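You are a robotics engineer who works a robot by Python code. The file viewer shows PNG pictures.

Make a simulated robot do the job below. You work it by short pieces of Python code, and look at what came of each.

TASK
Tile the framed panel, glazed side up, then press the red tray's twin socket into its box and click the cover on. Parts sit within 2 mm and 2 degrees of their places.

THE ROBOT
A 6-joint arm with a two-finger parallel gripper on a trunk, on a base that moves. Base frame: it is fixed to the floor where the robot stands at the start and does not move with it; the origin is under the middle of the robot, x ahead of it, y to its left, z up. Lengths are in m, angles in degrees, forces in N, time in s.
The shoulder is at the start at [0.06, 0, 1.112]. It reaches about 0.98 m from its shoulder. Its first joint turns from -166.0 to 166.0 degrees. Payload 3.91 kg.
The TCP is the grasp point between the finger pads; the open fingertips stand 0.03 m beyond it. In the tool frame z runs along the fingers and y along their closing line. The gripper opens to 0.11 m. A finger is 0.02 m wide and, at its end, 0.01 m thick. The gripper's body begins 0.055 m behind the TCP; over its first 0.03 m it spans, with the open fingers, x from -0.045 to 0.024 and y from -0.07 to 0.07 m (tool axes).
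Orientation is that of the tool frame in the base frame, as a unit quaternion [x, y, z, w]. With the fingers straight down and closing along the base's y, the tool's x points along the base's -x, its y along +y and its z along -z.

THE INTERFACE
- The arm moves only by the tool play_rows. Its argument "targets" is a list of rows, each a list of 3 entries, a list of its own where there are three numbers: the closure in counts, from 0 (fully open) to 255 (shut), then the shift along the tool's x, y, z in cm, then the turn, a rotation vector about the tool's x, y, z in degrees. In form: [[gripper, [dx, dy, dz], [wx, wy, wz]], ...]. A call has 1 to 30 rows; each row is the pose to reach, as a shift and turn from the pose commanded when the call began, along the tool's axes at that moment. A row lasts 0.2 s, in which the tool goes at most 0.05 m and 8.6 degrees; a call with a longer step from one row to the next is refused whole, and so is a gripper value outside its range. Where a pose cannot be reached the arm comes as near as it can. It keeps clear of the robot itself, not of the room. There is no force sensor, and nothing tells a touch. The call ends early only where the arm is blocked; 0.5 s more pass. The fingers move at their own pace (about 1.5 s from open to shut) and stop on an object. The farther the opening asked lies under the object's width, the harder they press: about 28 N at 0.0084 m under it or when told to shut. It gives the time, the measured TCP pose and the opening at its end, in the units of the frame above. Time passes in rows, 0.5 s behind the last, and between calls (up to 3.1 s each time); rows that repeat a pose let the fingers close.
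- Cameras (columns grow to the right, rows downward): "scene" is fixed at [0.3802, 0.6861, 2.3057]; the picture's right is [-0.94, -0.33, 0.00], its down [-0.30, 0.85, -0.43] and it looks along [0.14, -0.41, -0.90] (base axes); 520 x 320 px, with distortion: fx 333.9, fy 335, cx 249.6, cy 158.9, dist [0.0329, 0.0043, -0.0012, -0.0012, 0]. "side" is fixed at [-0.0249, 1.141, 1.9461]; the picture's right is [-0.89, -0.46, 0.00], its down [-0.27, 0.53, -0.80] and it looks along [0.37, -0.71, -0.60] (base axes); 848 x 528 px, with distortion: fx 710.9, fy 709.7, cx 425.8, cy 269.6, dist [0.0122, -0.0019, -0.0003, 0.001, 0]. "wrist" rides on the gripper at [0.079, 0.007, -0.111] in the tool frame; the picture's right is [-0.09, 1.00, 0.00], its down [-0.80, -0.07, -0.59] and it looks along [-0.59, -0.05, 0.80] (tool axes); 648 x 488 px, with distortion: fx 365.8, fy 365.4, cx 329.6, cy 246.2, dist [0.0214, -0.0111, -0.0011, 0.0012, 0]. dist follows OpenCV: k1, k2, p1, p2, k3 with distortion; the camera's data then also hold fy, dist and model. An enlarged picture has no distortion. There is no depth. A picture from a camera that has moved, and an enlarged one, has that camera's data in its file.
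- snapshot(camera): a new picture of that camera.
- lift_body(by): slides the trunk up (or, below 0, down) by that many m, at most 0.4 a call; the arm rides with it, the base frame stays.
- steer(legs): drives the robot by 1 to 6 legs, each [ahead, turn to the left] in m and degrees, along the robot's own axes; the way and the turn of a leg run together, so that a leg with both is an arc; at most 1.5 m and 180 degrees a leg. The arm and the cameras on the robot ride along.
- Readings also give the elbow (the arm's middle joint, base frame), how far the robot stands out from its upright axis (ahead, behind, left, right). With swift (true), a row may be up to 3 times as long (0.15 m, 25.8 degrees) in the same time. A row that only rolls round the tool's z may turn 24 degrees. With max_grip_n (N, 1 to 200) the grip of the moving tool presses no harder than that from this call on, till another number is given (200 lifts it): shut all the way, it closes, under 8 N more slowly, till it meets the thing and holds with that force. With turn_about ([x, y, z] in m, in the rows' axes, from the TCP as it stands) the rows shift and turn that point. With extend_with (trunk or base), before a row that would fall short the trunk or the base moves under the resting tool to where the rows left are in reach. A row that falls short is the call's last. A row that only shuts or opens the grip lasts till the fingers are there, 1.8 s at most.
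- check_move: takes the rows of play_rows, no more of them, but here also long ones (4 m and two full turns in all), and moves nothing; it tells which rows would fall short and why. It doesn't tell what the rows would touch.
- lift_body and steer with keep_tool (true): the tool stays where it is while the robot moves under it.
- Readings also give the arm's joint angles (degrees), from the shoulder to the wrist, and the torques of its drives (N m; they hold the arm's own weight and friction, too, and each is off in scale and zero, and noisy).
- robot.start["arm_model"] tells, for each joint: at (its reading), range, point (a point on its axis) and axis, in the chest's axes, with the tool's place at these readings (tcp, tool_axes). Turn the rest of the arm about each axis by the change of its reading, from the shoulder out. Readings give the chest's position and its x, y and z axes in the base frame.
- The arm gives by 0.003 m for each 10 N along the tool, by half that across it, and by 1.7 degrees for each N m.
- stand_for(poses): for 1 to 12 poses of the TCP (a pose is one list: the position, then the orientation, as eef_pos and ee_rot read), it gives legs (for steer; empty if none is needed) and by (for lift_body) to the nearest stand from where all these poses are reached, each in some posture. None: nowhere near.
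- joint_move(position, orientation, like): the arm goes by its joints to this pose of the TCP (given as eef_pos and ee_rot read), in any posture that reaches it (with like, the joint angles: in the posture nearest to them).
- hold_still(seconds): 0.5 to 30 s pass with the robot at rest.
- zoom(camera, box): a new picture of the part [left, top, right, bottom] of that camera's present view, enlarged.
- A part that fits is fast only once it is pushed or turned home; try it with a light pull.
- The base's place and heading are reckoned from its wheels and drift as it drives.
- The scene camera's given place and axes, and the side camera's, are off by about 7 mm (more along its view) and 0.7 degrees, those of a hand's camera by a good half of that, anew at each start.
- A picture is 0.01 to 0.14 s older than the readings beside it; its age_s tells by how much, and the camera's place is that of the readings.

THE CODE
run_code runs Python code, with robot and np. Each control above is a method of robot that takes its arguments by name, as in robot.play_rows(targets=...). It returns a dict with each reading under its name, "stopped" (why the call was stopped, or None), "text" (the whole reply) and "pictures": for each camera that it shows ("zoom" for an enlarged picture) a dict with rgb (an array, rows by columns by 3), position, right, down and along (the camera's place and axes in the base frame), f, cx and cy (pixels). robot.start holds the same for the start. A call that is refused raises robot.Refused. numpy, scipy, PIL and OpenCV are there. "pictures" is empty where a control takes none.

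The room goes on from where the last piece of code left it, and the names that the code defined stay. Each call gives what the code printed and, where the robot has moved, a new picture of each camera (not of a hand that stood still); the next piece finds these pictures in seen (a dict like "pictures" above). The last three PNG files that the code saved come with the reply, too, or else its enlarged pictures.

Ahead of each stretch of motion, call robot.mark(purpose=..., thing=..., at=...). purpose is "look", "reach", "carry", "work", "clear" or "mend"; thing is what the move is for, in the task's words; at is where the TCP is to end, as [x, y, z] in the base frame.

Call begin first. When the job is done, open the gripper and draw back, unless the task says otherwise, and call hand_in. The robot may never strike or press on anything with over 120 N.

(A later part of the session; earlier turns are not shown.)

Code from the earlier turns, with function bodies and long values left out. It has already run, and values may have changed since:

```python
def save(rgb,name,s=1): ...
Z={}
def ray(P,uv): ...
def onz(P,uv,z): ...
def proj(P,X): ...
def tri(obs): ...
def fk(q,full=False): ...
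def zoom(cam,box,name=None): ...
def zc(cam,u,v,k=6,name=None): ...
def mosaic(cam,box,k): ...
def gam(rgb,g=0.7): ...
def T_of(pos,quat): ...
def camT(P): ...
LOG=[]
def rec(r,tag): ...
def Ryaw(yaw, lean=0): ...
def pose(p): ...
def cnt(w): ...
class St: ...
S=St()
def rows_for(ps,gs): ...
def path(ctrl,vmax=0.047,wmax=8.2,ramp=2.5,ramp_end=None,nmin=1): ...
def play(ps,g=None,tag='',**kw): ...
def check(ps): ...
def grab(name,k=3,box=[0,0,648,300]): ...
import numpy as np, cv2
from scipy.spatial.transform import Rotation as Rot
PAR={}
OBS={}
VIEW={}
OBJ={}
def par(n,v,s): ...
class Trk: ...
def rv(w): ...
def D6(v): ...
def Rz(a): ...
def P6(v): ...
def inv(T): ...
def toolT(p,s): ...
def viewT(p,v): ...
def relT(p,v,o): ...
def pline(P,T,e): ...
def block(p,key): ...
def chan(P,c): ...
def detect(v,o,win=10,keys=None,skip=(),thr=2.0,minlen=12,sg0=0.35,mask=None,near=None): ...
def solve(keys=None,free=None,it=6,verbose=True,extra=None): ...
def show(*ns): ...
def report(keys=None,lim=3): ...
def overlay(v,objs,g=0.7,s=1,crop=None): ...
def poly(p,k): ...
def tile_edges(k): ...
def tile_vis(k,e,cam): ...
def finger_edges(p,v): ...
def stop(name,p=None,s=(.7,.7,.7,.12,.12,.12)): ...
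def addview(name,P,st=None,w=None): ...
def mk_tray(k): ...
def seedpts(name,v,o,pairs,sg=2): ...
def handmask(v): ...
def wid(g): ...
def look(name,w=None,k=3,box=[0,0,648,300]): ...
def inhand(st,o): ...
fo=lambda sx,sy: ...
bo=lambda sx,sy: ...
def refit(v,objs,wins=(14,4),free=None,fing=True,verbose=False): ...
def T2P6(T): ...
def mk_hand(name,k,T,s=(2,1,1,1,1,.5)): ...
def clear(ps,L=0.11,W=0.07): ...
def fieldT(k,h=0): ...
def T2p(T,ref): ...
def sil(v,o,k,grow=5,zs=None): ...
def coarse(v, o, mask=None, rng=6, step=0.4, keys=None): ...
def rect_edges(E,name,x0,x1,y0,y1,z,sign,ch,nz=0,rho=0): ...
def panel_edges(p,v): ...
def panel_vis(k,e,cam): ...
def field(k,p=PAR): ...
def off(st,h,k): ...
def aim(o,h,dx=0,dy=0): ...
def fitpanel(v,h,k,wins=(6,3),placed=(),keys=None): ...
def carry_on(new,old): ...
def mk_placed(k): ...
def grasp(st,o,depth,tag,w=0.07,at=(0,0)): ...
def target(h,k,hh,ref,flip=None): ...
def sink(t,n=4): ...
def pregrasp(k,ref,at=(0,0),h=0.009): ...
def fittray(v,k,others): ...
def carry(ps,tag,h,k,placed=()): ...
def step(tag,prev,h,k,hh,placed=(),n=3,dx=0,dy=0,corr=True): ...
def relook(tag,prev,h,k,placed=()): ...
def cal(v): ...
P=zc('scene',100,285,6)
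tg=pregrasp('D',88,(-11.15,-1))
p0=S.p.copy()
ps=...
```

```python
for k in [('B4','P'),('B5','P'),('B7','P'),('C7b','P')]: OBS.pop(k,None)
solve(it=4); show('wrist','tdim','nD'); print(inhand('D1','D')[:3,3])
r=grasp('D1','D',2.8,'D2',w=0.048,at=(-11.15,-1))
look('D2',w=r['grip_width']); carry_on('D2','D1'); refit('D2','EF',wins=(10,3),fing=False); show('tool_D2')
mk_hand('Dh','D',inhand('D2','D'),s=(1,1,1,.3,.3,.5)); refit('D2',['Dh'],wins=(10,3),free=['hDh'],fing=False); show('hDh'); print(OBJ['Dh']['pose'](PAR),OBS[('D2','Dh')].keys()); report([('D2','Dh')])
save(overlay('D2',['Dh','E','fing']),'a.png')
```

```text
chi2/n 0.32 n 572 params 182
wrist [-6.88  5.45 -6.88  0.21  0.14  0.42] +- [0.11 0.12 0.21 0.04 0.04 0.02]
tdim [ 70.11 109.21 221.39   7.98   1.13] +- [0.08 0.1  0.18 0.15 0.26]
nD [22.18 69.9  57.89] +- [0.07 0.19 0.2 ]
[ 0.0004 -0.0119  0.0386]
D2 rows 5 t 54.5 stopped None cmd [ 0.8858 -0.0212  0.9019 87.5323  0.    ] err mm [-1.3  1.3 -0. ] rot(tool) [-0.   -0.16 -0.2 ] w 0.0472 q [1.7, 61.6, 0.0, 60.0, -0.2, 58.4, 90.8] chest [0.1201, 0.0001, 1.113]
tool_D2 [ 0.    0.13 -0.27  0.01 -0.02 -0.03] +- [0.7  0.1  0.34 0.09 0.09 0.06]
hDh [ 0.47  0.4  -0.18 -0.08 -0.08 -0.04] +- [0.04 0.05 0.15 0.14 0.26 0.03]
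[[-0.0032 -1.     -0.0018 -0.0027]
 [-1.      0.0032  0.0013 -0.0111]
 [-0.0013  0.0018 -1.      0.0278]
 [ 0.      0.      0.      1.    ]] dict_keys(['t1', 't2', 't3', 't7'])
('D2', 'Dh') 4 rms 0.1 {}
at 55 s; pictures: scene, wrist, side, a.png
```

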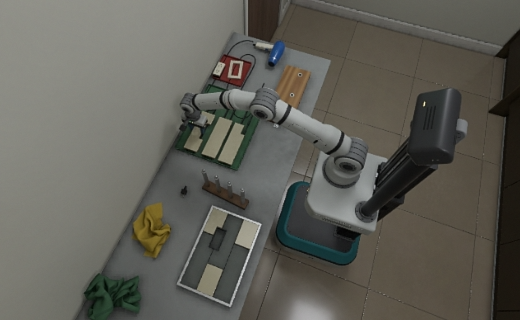

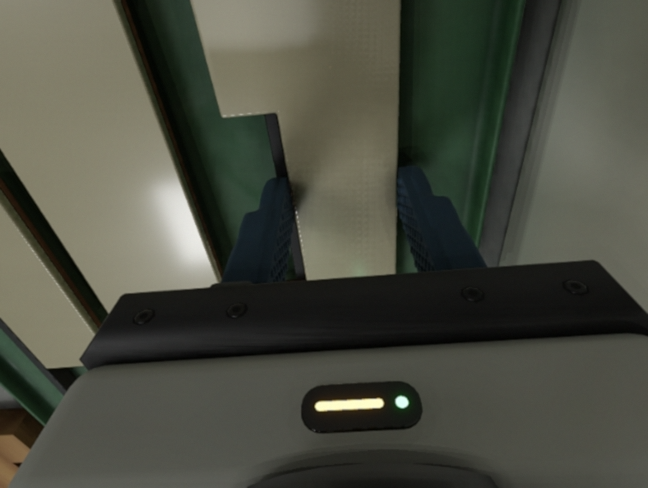

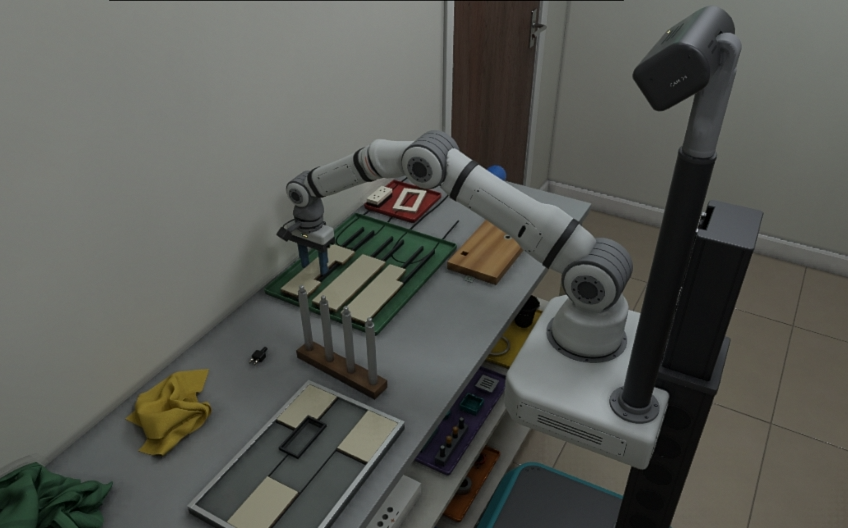

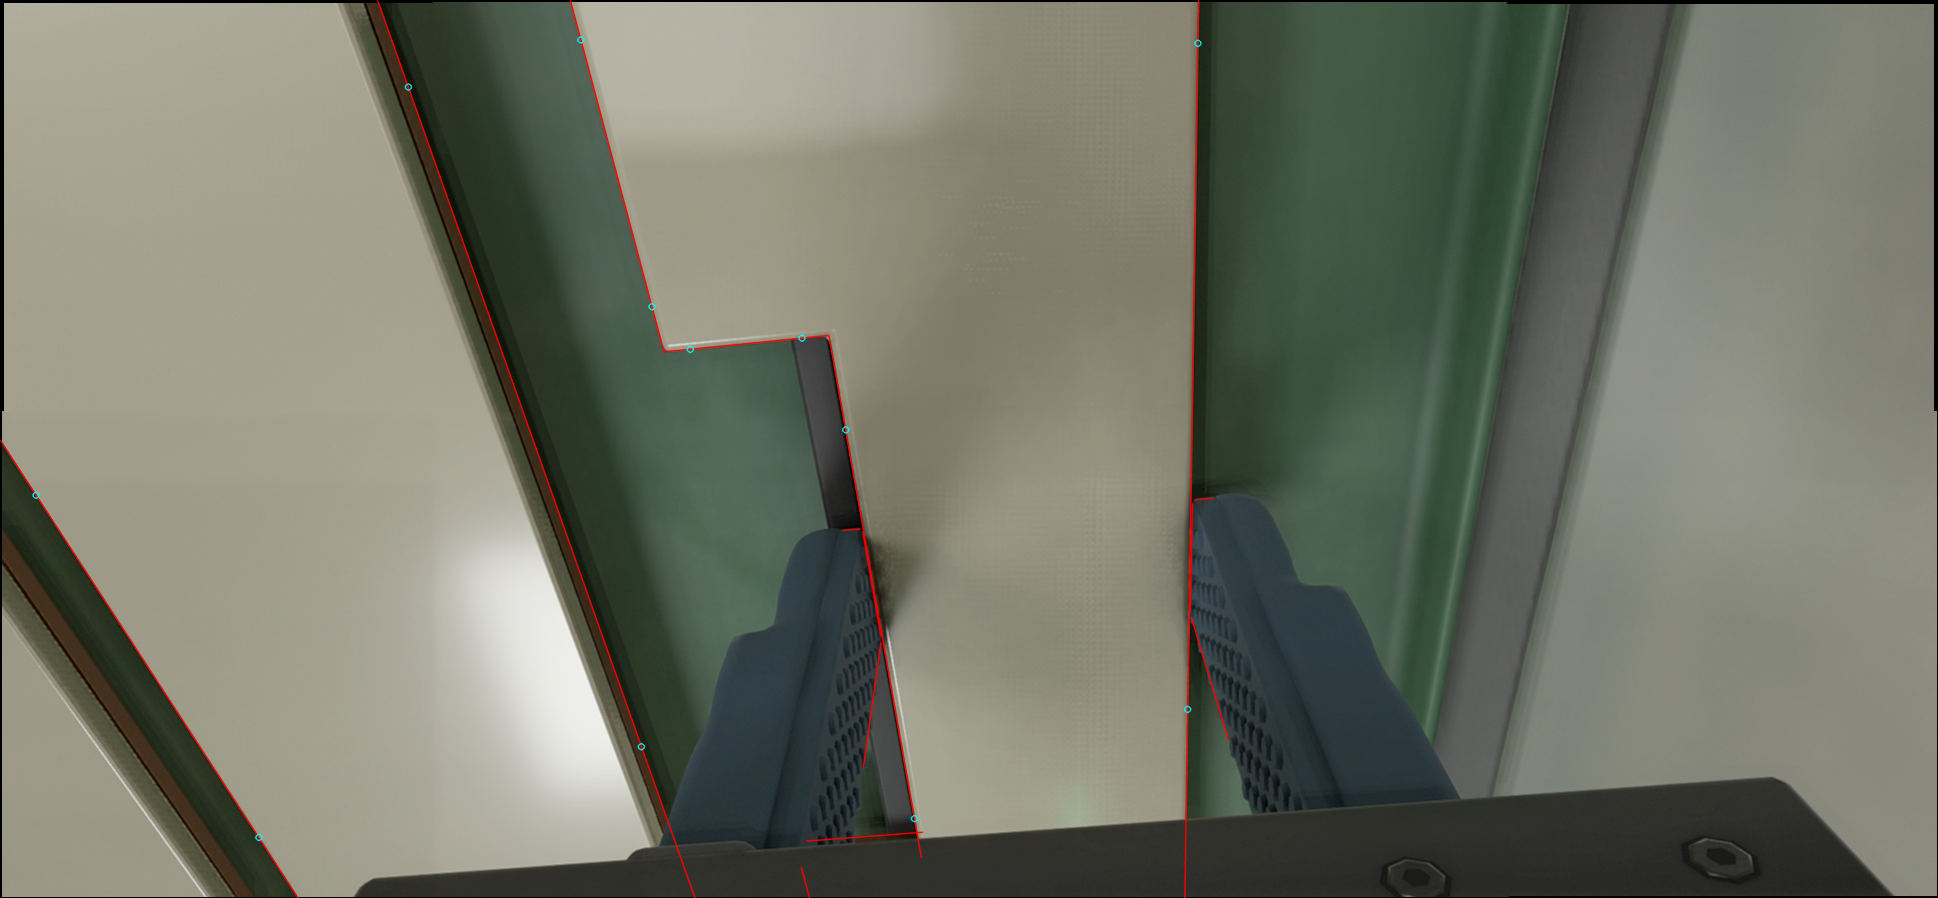

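```python
tg=target('Dh','D',14,268); print(tg)
robot.mark(purpose='carry',thing='long U-notched tile',at=list(tg[:3]-[0,0,0.009]))
r=play(path([S.p+[0,0,0.02,0,0],S.p+[-0.012,0,0.04,0,0]],vmax=0.016,ramp=2,ramp_end=1),tag='D3')
look('D3',w=r['grip_width'])
old=OBS.pop(('D2','Dh')); T=OBJ['Dh']['pose'](PAR); mk_hand('Dh','D',T,s=(1,1,1,.6,.3,.5))
refit('D3',['Dh'],wins=(8,3),free=['hDh'],fing=False); show('hDh'); print(OBJ['Dh']['pose'](PAR),OBS[('D3','Dh')].keys()); report([('D3','Dh')])
save(overlay('D3',['Dh','fing']),'a.png')
Z['D3s']=zc('side',315,258,6); addview('D3s',dict(Z['D3s'],cam='side'),'D3'); save(overlay('D3s',['Dh'],s=1.5),'b.png')
```

```text
[  0.5528   0.4323   0.9129 267.6511   0.    ]
D3 rows 5 t 55.9 stopped None cmd [ 0.8738 -0.0212  0.9419 87.5323  0.    ] err mm [-1.2  0.4  0.3] rot(tool) [-0.   -0.16 -0.2 ] w 0.0472 q [1.7, 56.5, 0.0, 64.0, -0.2, 59.6, 90.7] chest [0.12, 0.0, 1.113]
hDh [-0.05  0.01  0.07 -0.02 -0.02 -0.01] +- [0.04 0.05 0.17 0.16 0.25 0.03]
[[-0.0031 -1.     -0.0022 -0.0027]
 [-1.      0.0031  0.0017 -0.011 ]
 [-0.0017  0.0022 -1.      0.0277]
 [ 0.      0.      0.      1.    ]] dict_keys(['t1', 't2', 't3', 't7'])
('D3', 'Dh') 4 rms 0.2 {}
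at 56 s; pictures: scene, wrist, side, a.png, b.png
```

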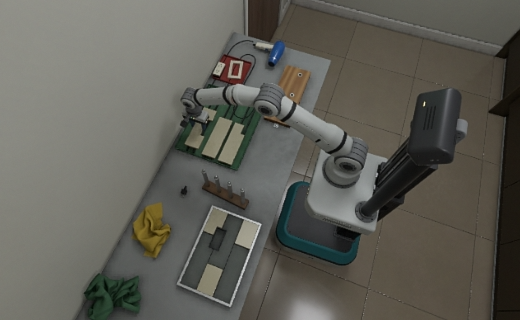

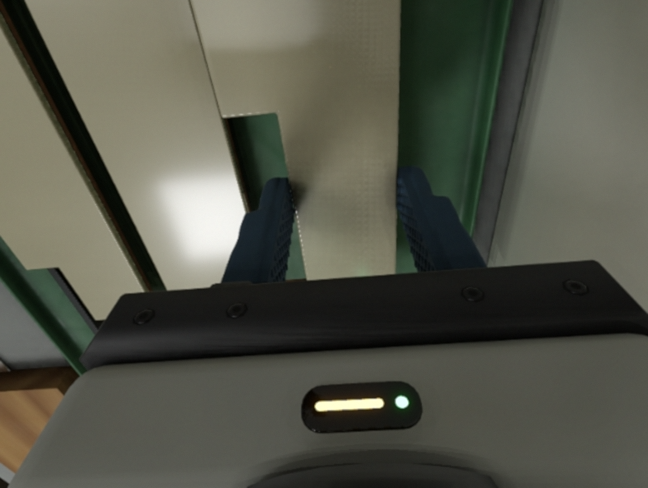

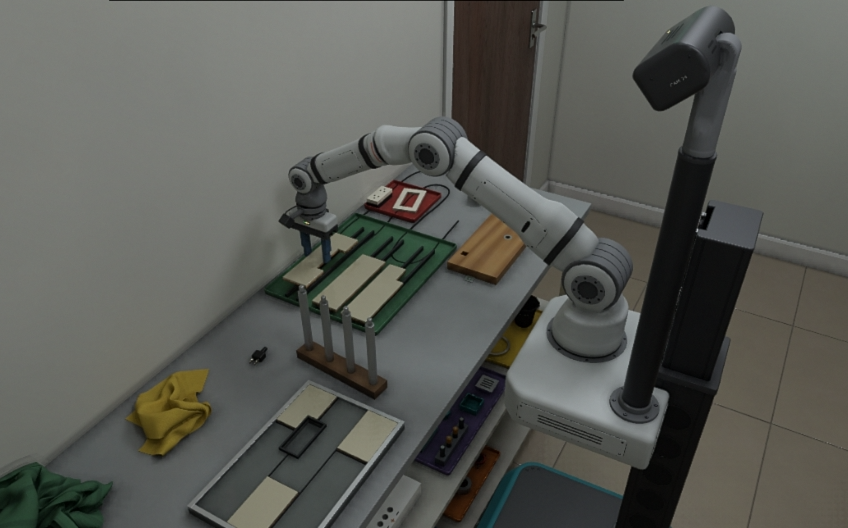

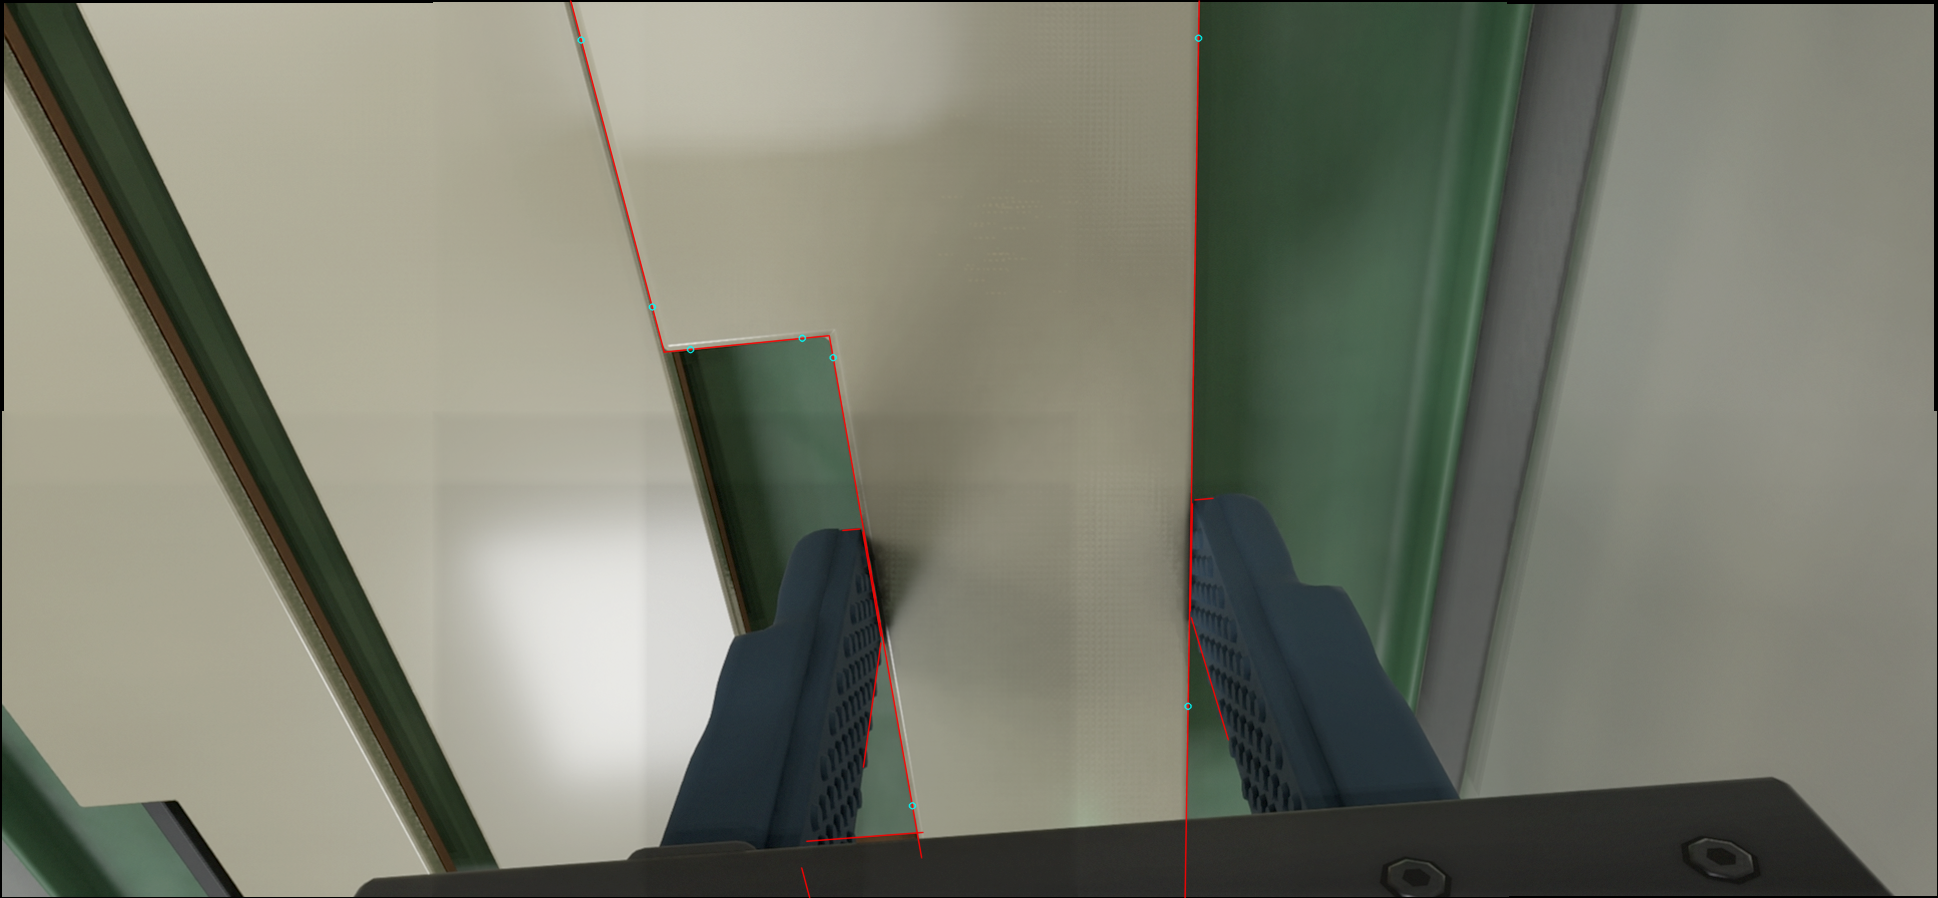

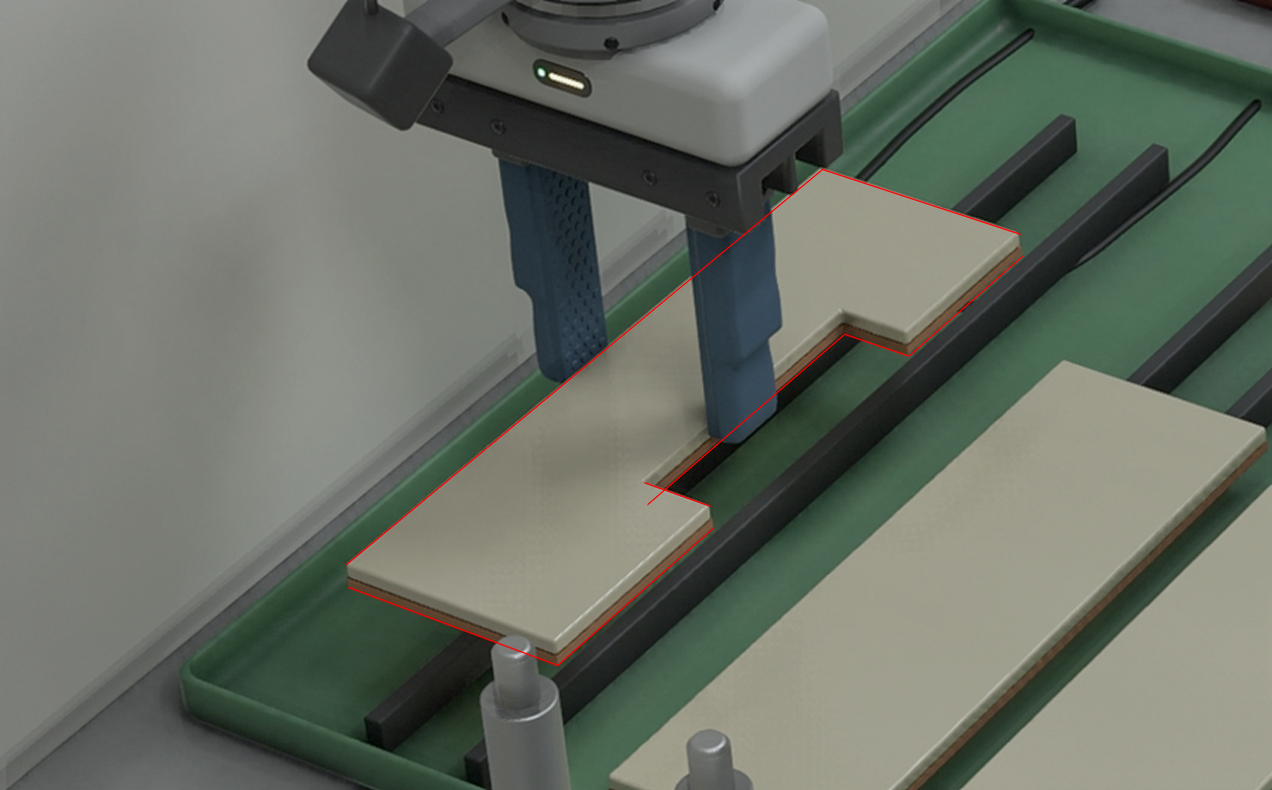

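```python
def wallgap(ps,L,W):
    pts=np.array([(x,y,0.03) for x in (-L/2,L/2) for y in (-W/2,W/2)]+[(x,y,-0.07) for x in (-0.047,0.03) for y in (-0.07,0.07)]+[(0.11,0.007,-0.12)])
    return round(float(min(((0.9755+0.037*X[:,1])-X[:,0]).min() for X in [pts@pose(p)[:3,:3].T+p[:3] for p in ps])),3)
tg=target('Dh','D',14,268)
ps=path([[0.845,-0.03,1.03,95],[0.76,0.02,1.17,140],[0.63,0.25,1.19,205],[tg[0],0.47,1.17,tg[3]],[tg[0],tg[1],1.0,tg[3]],tg],ramp=2,ramp_end=4,wmax=8.45)
print(len(ps),clear(ps,0.23,0.095),wallgap(ps,0.23,0.095),check(ps[:30]))
if clear(ps,0.23,0.095)[0]>0.03 and len(ps)<=30 and wallgap(ps,0.23,0.095)>0.02:
    r=carry(ps,'D4','Dh','D',['Cp','Ap','Bp'])
    Z['tmp']=mosaic('side',[215,375,385,528],6); addview('D4s',Z['tmp'],'D4'); save(overlay('D4s',['Dh'],s=1.2),'b.png')
```

```text
29 (0.047, array([  0.553,   0.432,   0.919, 267.657,   0.   ])) 0.034 would fall short: row 26, 27, 28, 29 (row 26: joint 6 at its end (1 is at the shoulder); short by 0.016 m and 149.0 degrees; another posture of the arm reaches the last pose; with extend_with the robot looks for a place from which the rows are in reach)
D4 rows 29 t 62.0 stopped None cmd [  0.5528   0.4323   0.9129 267.6567   0.    ] err mm [-1.8  0.6 -0.6] rot(tool) [-0.24  0.09  0.25] w 0.0472 q [-49.3, 43.6, 0.0, 96.3, 0.1, 40.3, -38.1] chest [0.12, 0.0002, 1.113]
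coarse [1.2 4. ]
('D4', 'P') 8 rms 1.2 {'fo3': [0.1, -1.0]}
tool_D4 [-0.15 -0.    1.13 -0.14 -0.02  0.27] +- [0.12 0.06 0.03 0.03 0.04 0.03]
tile vs field [-0.0201  0.0312 12.8479 -0.2677 -0.1288  0.0698]
t1 [-0.4 -0.1] t2 [-0.  0.] t3 [-0.4 -0. ] t7 [-0.2 -0.1]
at 62 s; pictures: scene, wrist, side, a.png, b.png
```

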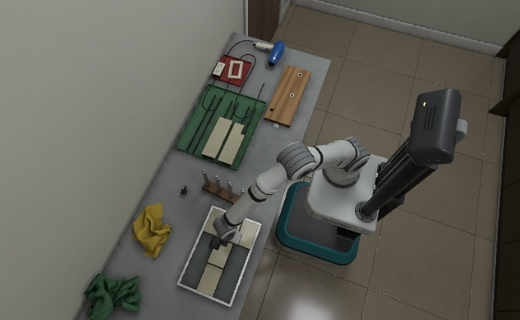

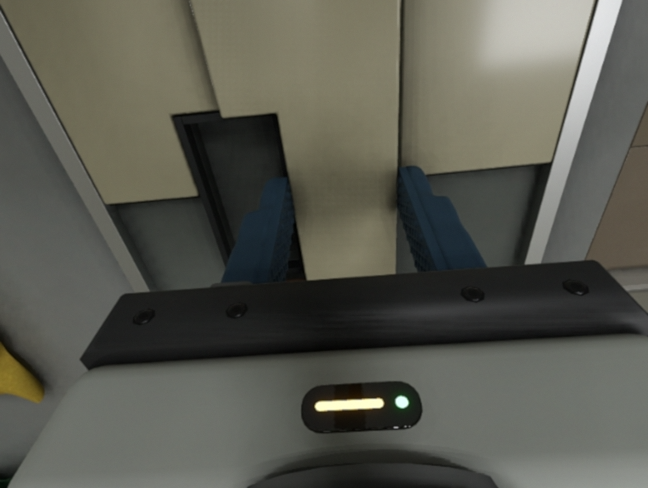

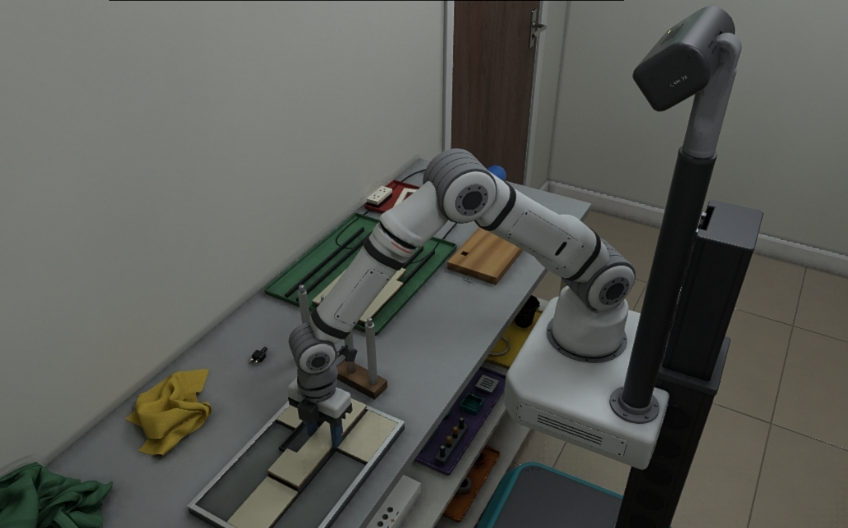

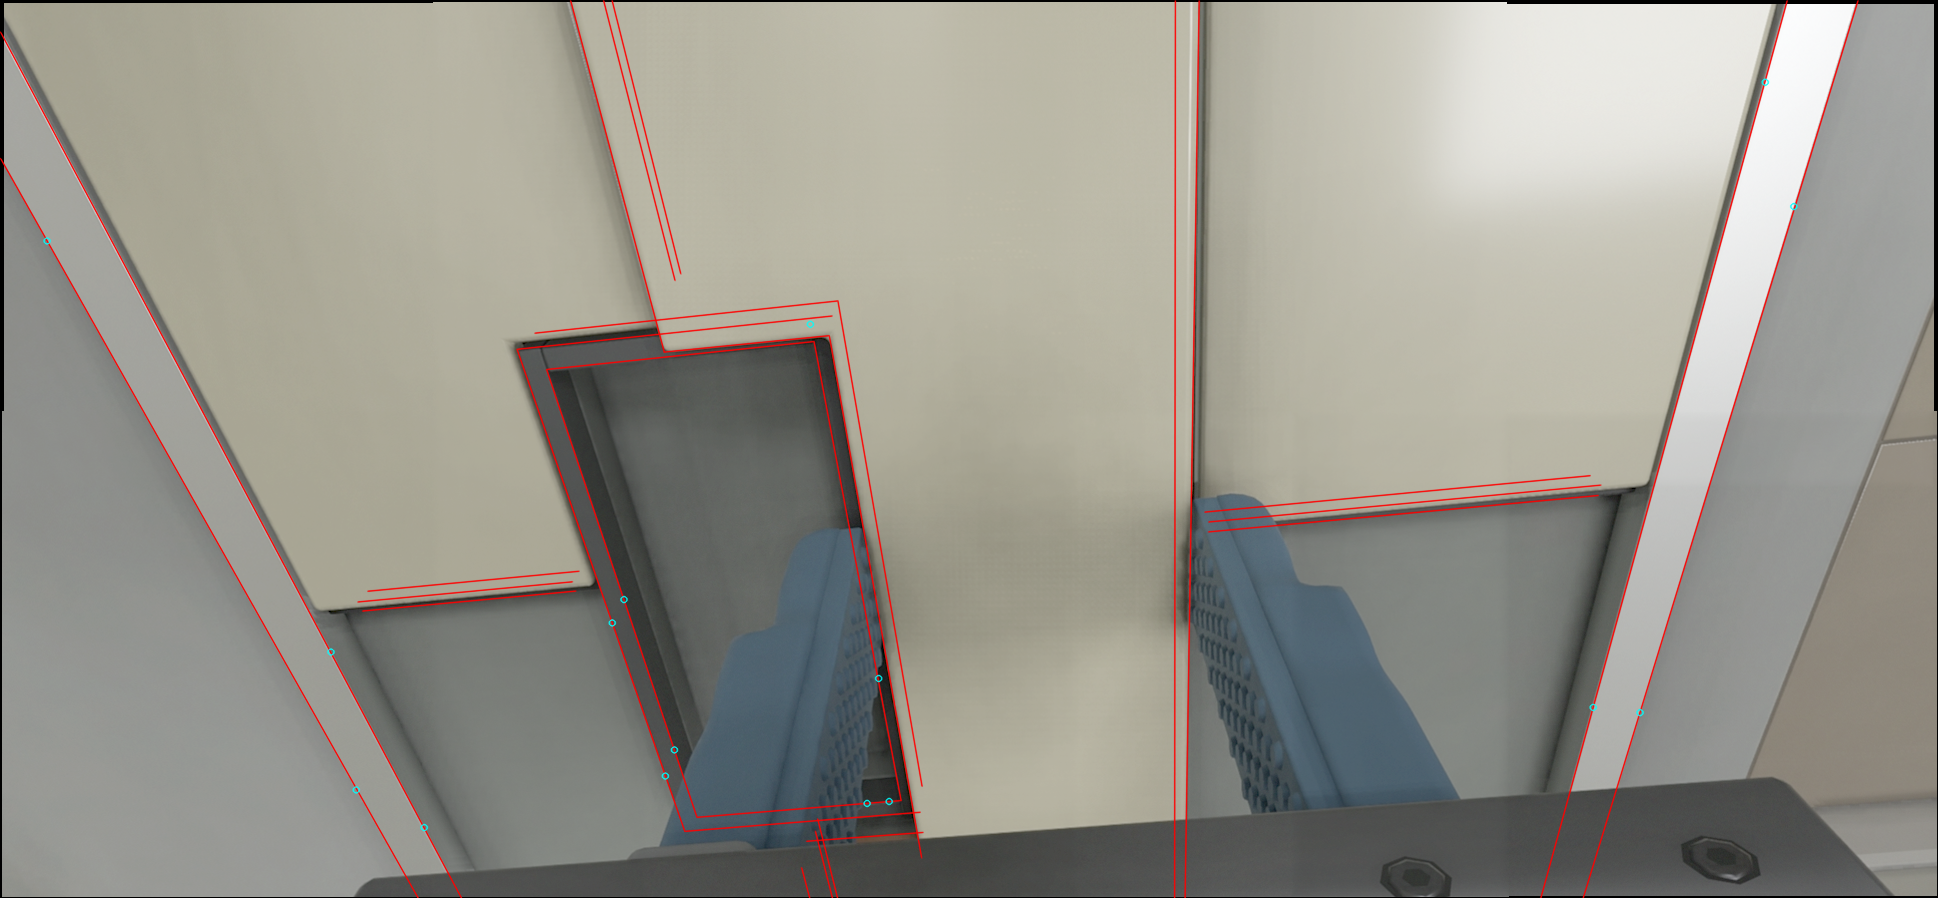

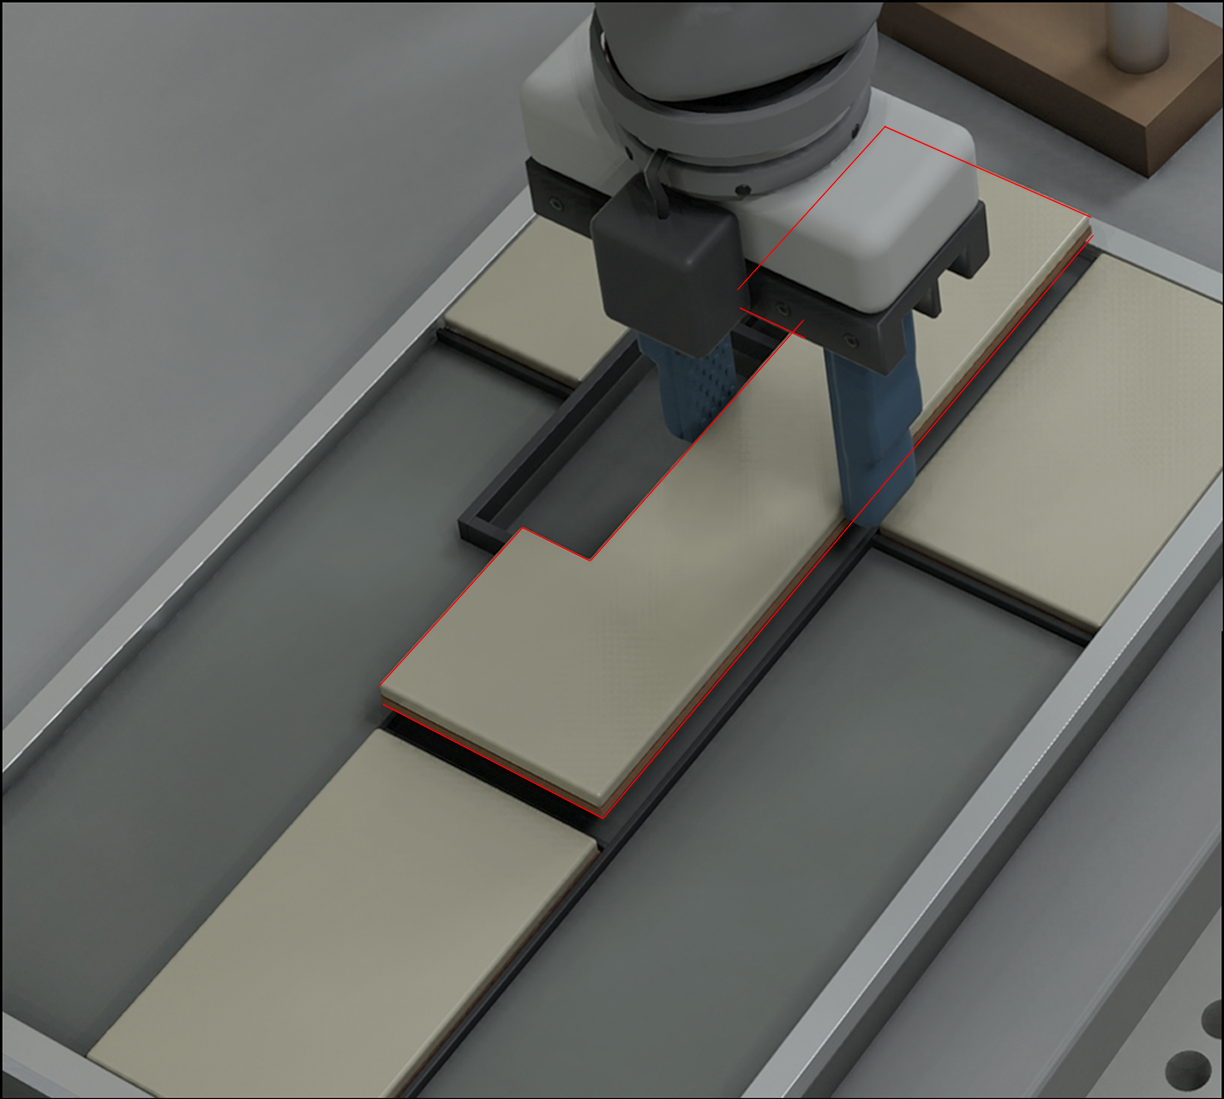

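```python
def rows_for(ps,gs):
    Ti=np.linalg.inv(pose(S.p)); out=[]; prev=np.zeros(3)
    for p,g in zip(ps,gs):
        D=Ti@pose(p); w=Rot.from_matrix(D[:3,:3]).as_rotvec(degrees=True); n=np.linalg.norm(w)
        if n>90 and np.linalg.norm(w*(1-360/n)-prev)<np.linalg.norm(w-prev): w=w*(1-360/n)
        prev=w
        out.append([int(g),[round(float(v)*100,4) for v in D[:3,3]],[round(float(v),4) for v in w]])
    return out
def resid(v,h,obs):
    E=OBJ[h]['edges'](PAR,v); T=relT(PAR,v,h); P=VIEW[v]; out={}
    for kk,(pts,sg) in obs.items():
        m=pline(P,T,E[kk])[2]; out[kk]=((pts[:,0]-P['cx'])*m[0]+(pts[:,1]-P['cy'])*m[1]+P['f']*m[2]).round(1).tolist()
    return out
def hull_mask(v,st):
    # arm and hand in a fixed view: blue fingers and the grey hand by its model
    P=VIEW[v]; f=cv2.GaussianBlur(P['rgb'],(0,0),1.2).astype(np.float32)
    m=((f[...,2]-f[...,0])/(f[...,2]+f[...,0]+10)>0.17).astype(np.uint8)
    T=inv(viewT(PAR,v))@toolT(PAR,st)
    for bx in [(-.026,.026,-.072,.072,-.11,-.053),(-.05,-.02,-.02,.02,-.10,-.05),(.055,.11,-.022,.024,-.145,-.095),(-.05,.05,-.05,.05,-.27,-.10)]:
        X=np.array([(x,y,z) for x in bx[:2] for y in bx[2:4] for z in bx[4:]])@T[:3,:3].T+T[:3,3]
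        cv2.fillConvexPoly(m,cv2.convexHull((X[:,:2]/X[:,2:]*P['f']+[P['cx'],P['cy']]).astype(np.int32)),1)
    P['mask']=cv2.dilate(m,np.ones((7,7),np.uint8))>0
hull_mask('D4s','D4')
ob=detect('D4s','Dh',win=3); print('side',resid('D4s','Dh',ob))
m=VIEW['D4']['mask']|sil('D4','Dh','D',grow=2)
ob2=detect('D4','P',win=3,thr=0.5,mask=m,keys=['xi0','xj2','xt1','xi1','xj1','xt2','rtd2','rtf2']); print('wrist',resid('D4','P',ob2))
OBS[('D4s','Dh')]=ob; OBS[('D4','P')].update({k:v for k,v in ob2.items() if k in ('xi0',)})
solve(it=4); report([('D4s','Dh'),('D4','P')],2); show('hDh','tool_D4','nD','tdim','pan','box'); print(off('D4','Dh','D'))
Z['tmp']=mosaic('wrist',[160,90,330,290],6); addview('D4z',Z['tmp'],'D4'); save(overlay('D4z',['P'],g=0.45),'a.png')
```

```text
side {'t0': [1.1, 1.2], 't3': [1.2, 0.8], 't4': [0.2, 0.2], 't5': [1.0, 0.8], 'b6': [0.2, 0.1], 'b7': [-1.0, -1.6]}
wrist {'rtd2': [0.7, 0.7], 'rtf2': [0.2, -0.1], 'xt1': [0.0, 0.2], 'xj1': [0.2, 0.0], 'xj2': [-0.1, 0.1]}
chi2/n 0.34 n 614 params 200
('D4s', 'Dh') 6 rms 0.8 {}
('D4', 'P') 8 rms 1.2 {'fj3': [0.0, -0.8], 'xi3': [-0.4, 0.9]}
hDh [-0.02  0.04  0.3  -0.01  0.15 -0.03] +- [0.04 0.16 0.26 0.08 0.16 0.04]
tool_D4 [-0.17 -0.07  0.98 -0.2   0.04  0.26] +- [0.29 0.25 0.24 0.05 0.06 0.04]
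nD [22.19 69.86 57.95] +- [0.04 0.16 0.13]
tdim [ 70.05 109.14 221.42   8.02   1.11] +- [0.07 0.1  0.18 0.14 0.26]
pan [217.59 334.67   8.71   7.62   1.77   3.76  36.53  56.02] +- [0.26 0.31 0.16 0.12 0.02 0.04 0.04 0.06]
box [ 36.61 -50.14  45.78  92.01   3.24   7.8 ] +- [0.04 0.06 0.05 0.1  0.02 0.04]
[ 0.1103  0.09   13.1253 -0.2963 -0.1701  0.3137]
at 62 s; pictures: a.png
```

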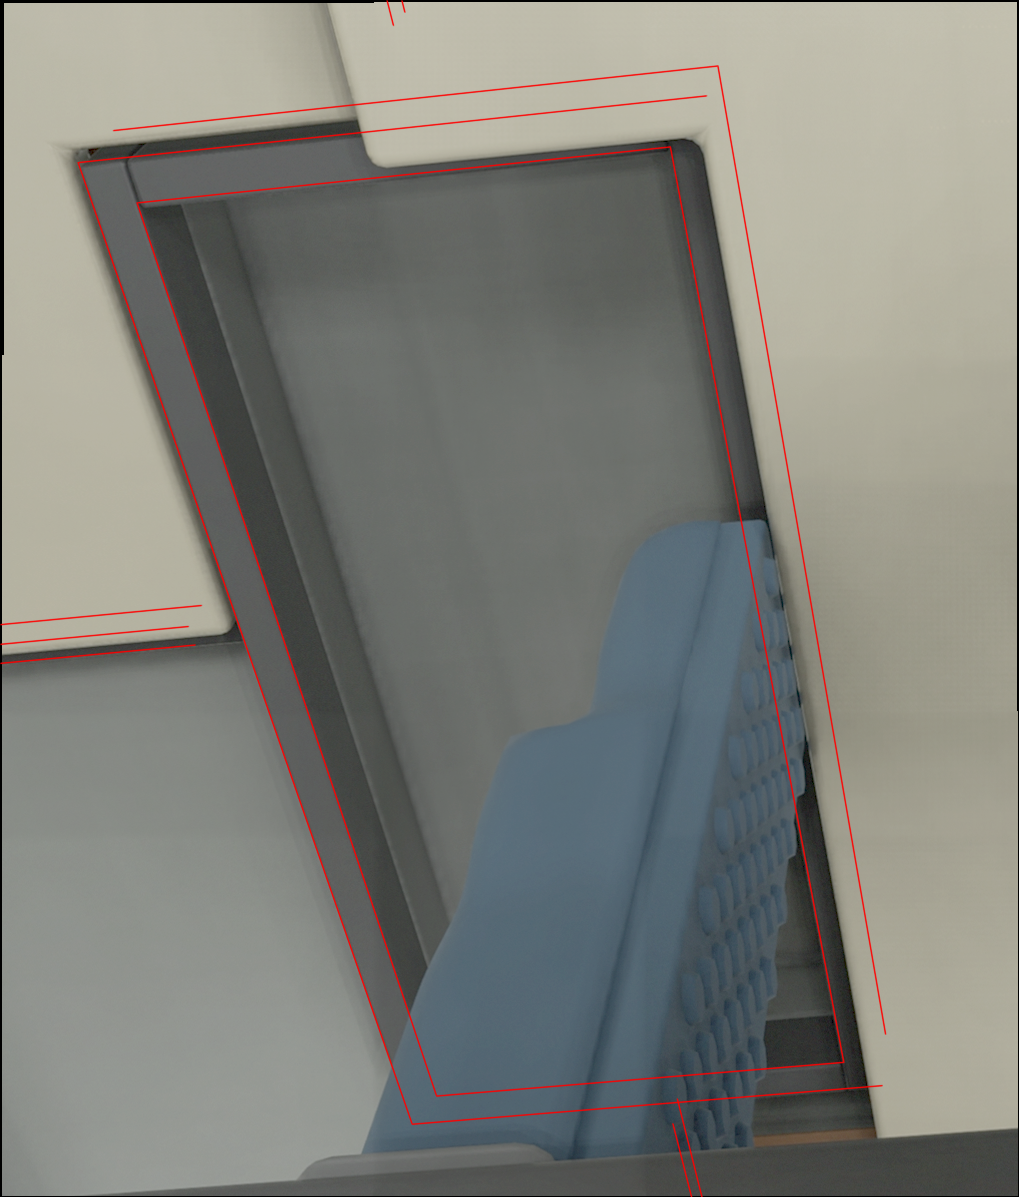

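```python
PL=['Cp','Ap','Bp']
def fitpanel(v,h,k,wins=(6,3),placed=(),keys=None):
    m=VIEW[v]['mask']|(sil(v,h,k,grow=3) if h else False)
    VIEW[v]['m2']=m; st='tool_'+VIEW[v]['stop']
    for w in wins:
        mm=m
        for o in placed: mm=mm|sil(v,o,o[0],grow=0 if w<4 else 3,zs=(-0.5,-1))
        OBS[(v,'P')]={kk:vv for kk,vv in detect(v,'P',win=w,thr=0.7,mask=mm,keys=keys).items()}; solve([(v,'P')],free=[st],verbose=False,extra=[])
    report([(v,'P')],2.5); show(st)
def fine(tag,prev,h,k,hh,dxy=(0,0),dyaw=0,n=3,placed=()):
    o=off(prev,h,k); t=aim(np.array([-dxy[0],-dxy[1],o[2],-dyaw]),hh); z0=S.p[2]
    r=play([np.r_[t[:2],z0+(t[2]-z0)*f,t[3:]] for f in {1:[1],2:[.55,1],3:[.3,.72,1],4:[.2,.55,.85,1]}[n]],tag=tag); print('torques',r['joint torques'],LOG[-2]['joint torques'])
    relook(tag,prev,h,k,placed); print(list(OBS[(tag,'P')]),resid(tag,h,detect(tag,h,win=4)))
    return r
def sidecheck(tag,h,box):
    Z['tmp']=mosaic('side',box,6); addview(tag+'s',Z['tmp'],tag); hull_mask(tag+'s',tag)
    ob=detect(tag+'s',h,win=3); print('side',resid(tag+'s',h,ob)); save(overlay(tag+'s',[h],s=1.2),'b.png'); return ob
r=fine('D5','D4','Dh','D',9.4,dxy=(-0.1,-0.05),dyaw=0.1,placed=PL)
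save(overlay('D5',['P','Dh'],g=0.5),'a.png')
```

```text
D5 rows 3 t 63.0 stopped None cmd [  0.5527   0.4322   0.9091 267.7567   0.    ] err mm [-0.7  1.9  0.4] rot(tool) [-0.16  0.17 -0.14] w 0.0472 q [-49.3, 44.0, 0.0, 96.1, 0.1, 40.1, -38.6] chest [0.12, 0.0003, 1.113]
torques [0.8, -26.3, -0.97, -7.22, 0.17, -0.32, 0.02] [0.65, -26.36, -1.35, -6.6, 0.24, -0.39, 0.06]
('D5', 'P') 9 rms 1.5 {'fj3': [-0.1, -1.2], 'fo1': [0.3, 1.0], 'xi3': [-1.3, 0.5]}
tool_D5 [-0.37 -0.45  0.35 -0.17  0.05 -0.1 ] +- [0.05 0.05 0.03 0.03 0.04 0.02]
tile vs field [ 0.3814  0.3188 10.0287  0.1665 -0.1813  0.2801]
['fj1', 'fj3', 'fo1', 'fo3', 'xt1', 'xu0', 'xi3', 'xj1', 'xj2'] {'t1': [-0.5, -0.4], 't2': [0.0, -0.1], 't3': [-0.5, -0.4], 't7': [-0.1, -0.2]}
at 63 s; pictures: scene, wrist, side, a.png
```

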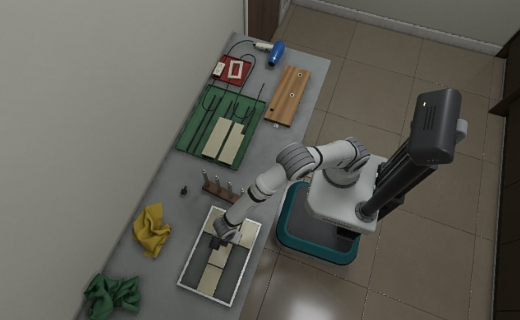

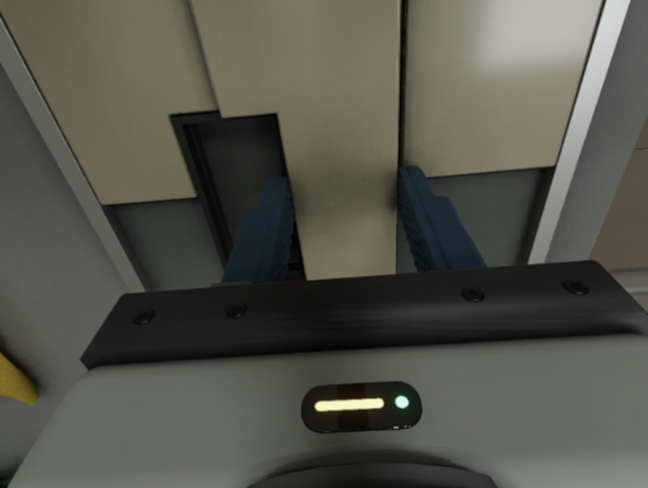

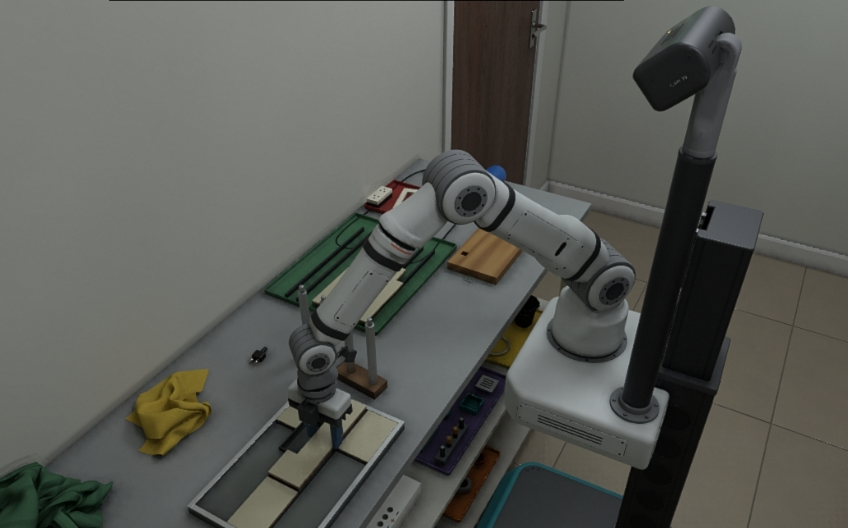

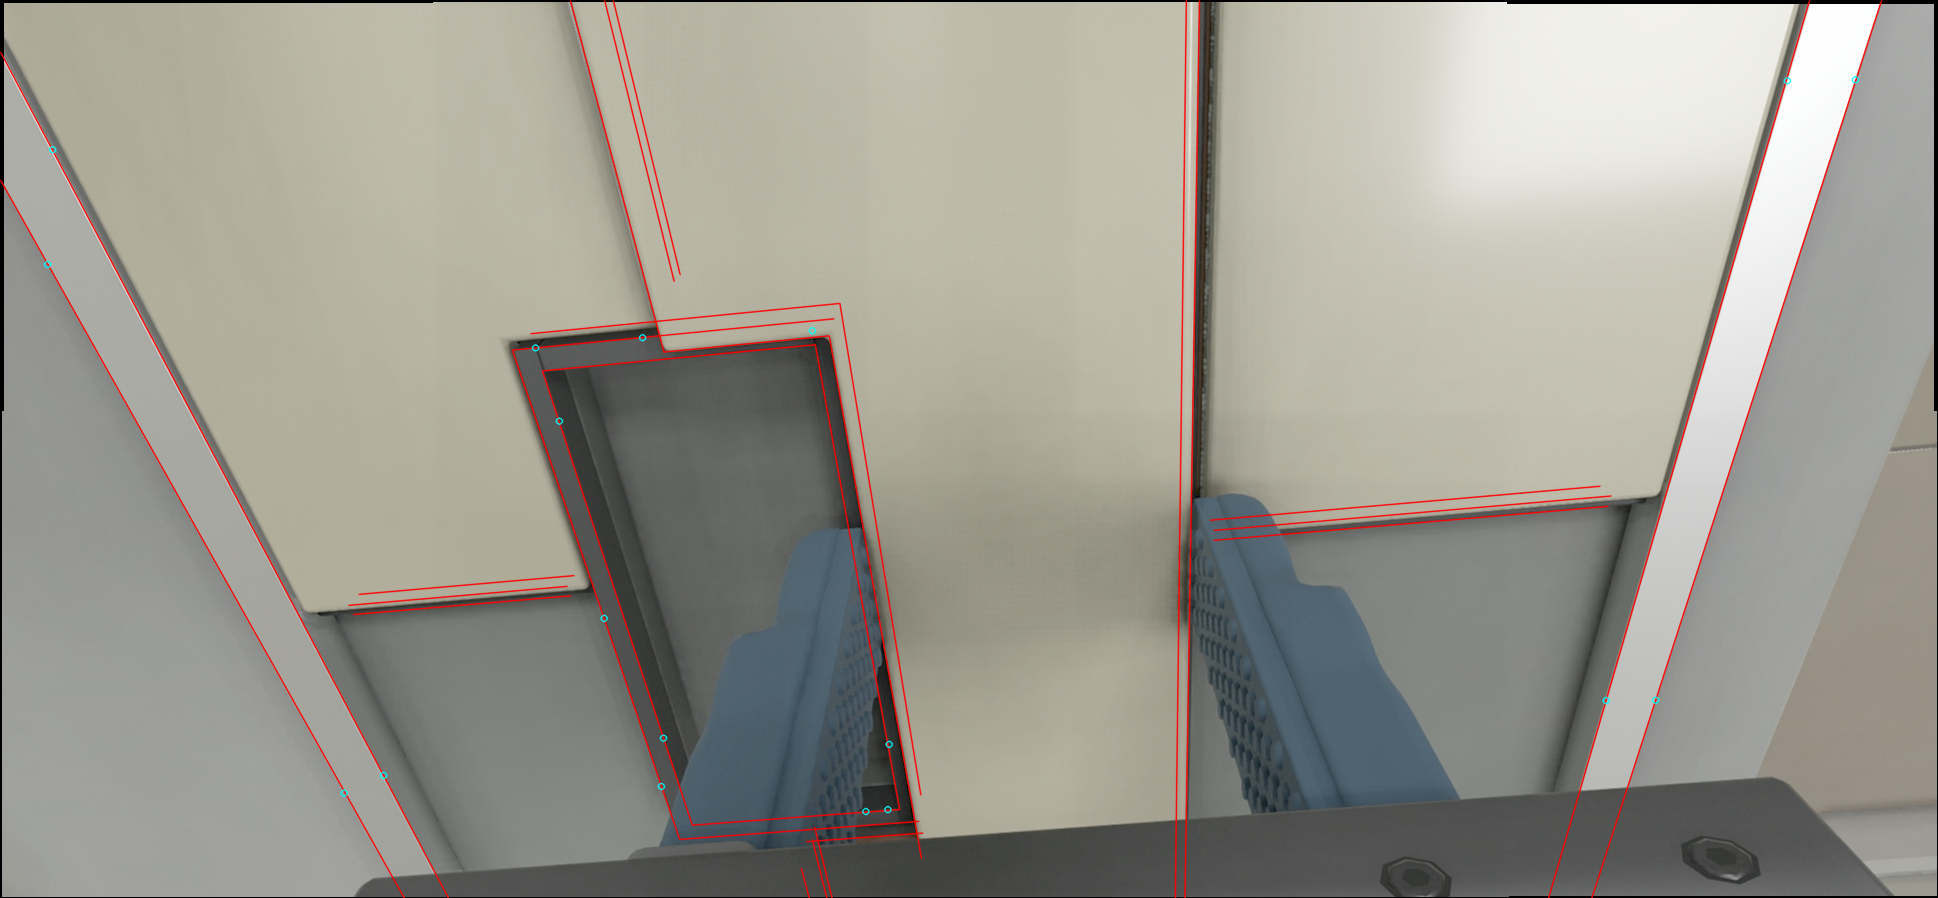

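```python
r=fine('D6','D5','Dh','D',4.6,dxy=(-0.35,-0.35),dyaw=-0.1,n=4,placed=PL)
save(overlay('D6',['P','Dh'],g=0.5),'a.png')
ob=sidecheck('D6','Dh',[215,375,385,528])
```

```text
D6 rows 4 t 64.0 stopped None cmd [  0.5524   0.4319   0.9037 267.6567   0.    ] err mm [-1.5  0.6  0.5] rot(tool) [-0.16  0.17 -0.24] w 0.0472 q [-49.3, 44.4, 0.0, 96.3, 0.0, 39.6, -38.6] chest [0.1199, 0.0003, 1.113]
torques [0.57, -25.35, -1.31, -6.27, 0.16, -0.02, 0.12] [0.8, -26.3, -0.97, -7.22, 0.17, -0.32, 0.02]
('D6', 'P') 7 rms 1.1 {'fj3': [-0.0, -0.9]}
tool_D6 [ 0.11 -0.15 -0.48 -0.18  0.13 -0.26] +- [0.05 0.07 0.03 0.04 0.04 0.03]
tile vs field [-0.2803 -0.5355  5.427   0.228  -0.26    0.2971]
['fj1', 'fj3', 'fo1', 'fo3', 'xt1', 'xu0', 'xj1'] {'t1': [0.1, 0.1], 't2': [0.0, -0.1], 't3': [-0.5, -0.8], 't7': [-0.2, -0.2]}
side {'t0': [-0.9, -0.2], 't3': [0.5, 0.4], 't4': [-0.3, -0.2], 't5': [0.6, 0.5], 'b6': [-0.2, 0.2], 'b7': [-0.5, -0.8]}
at 64 s; pictures: scene, wrist, side, a.png, b.png
```

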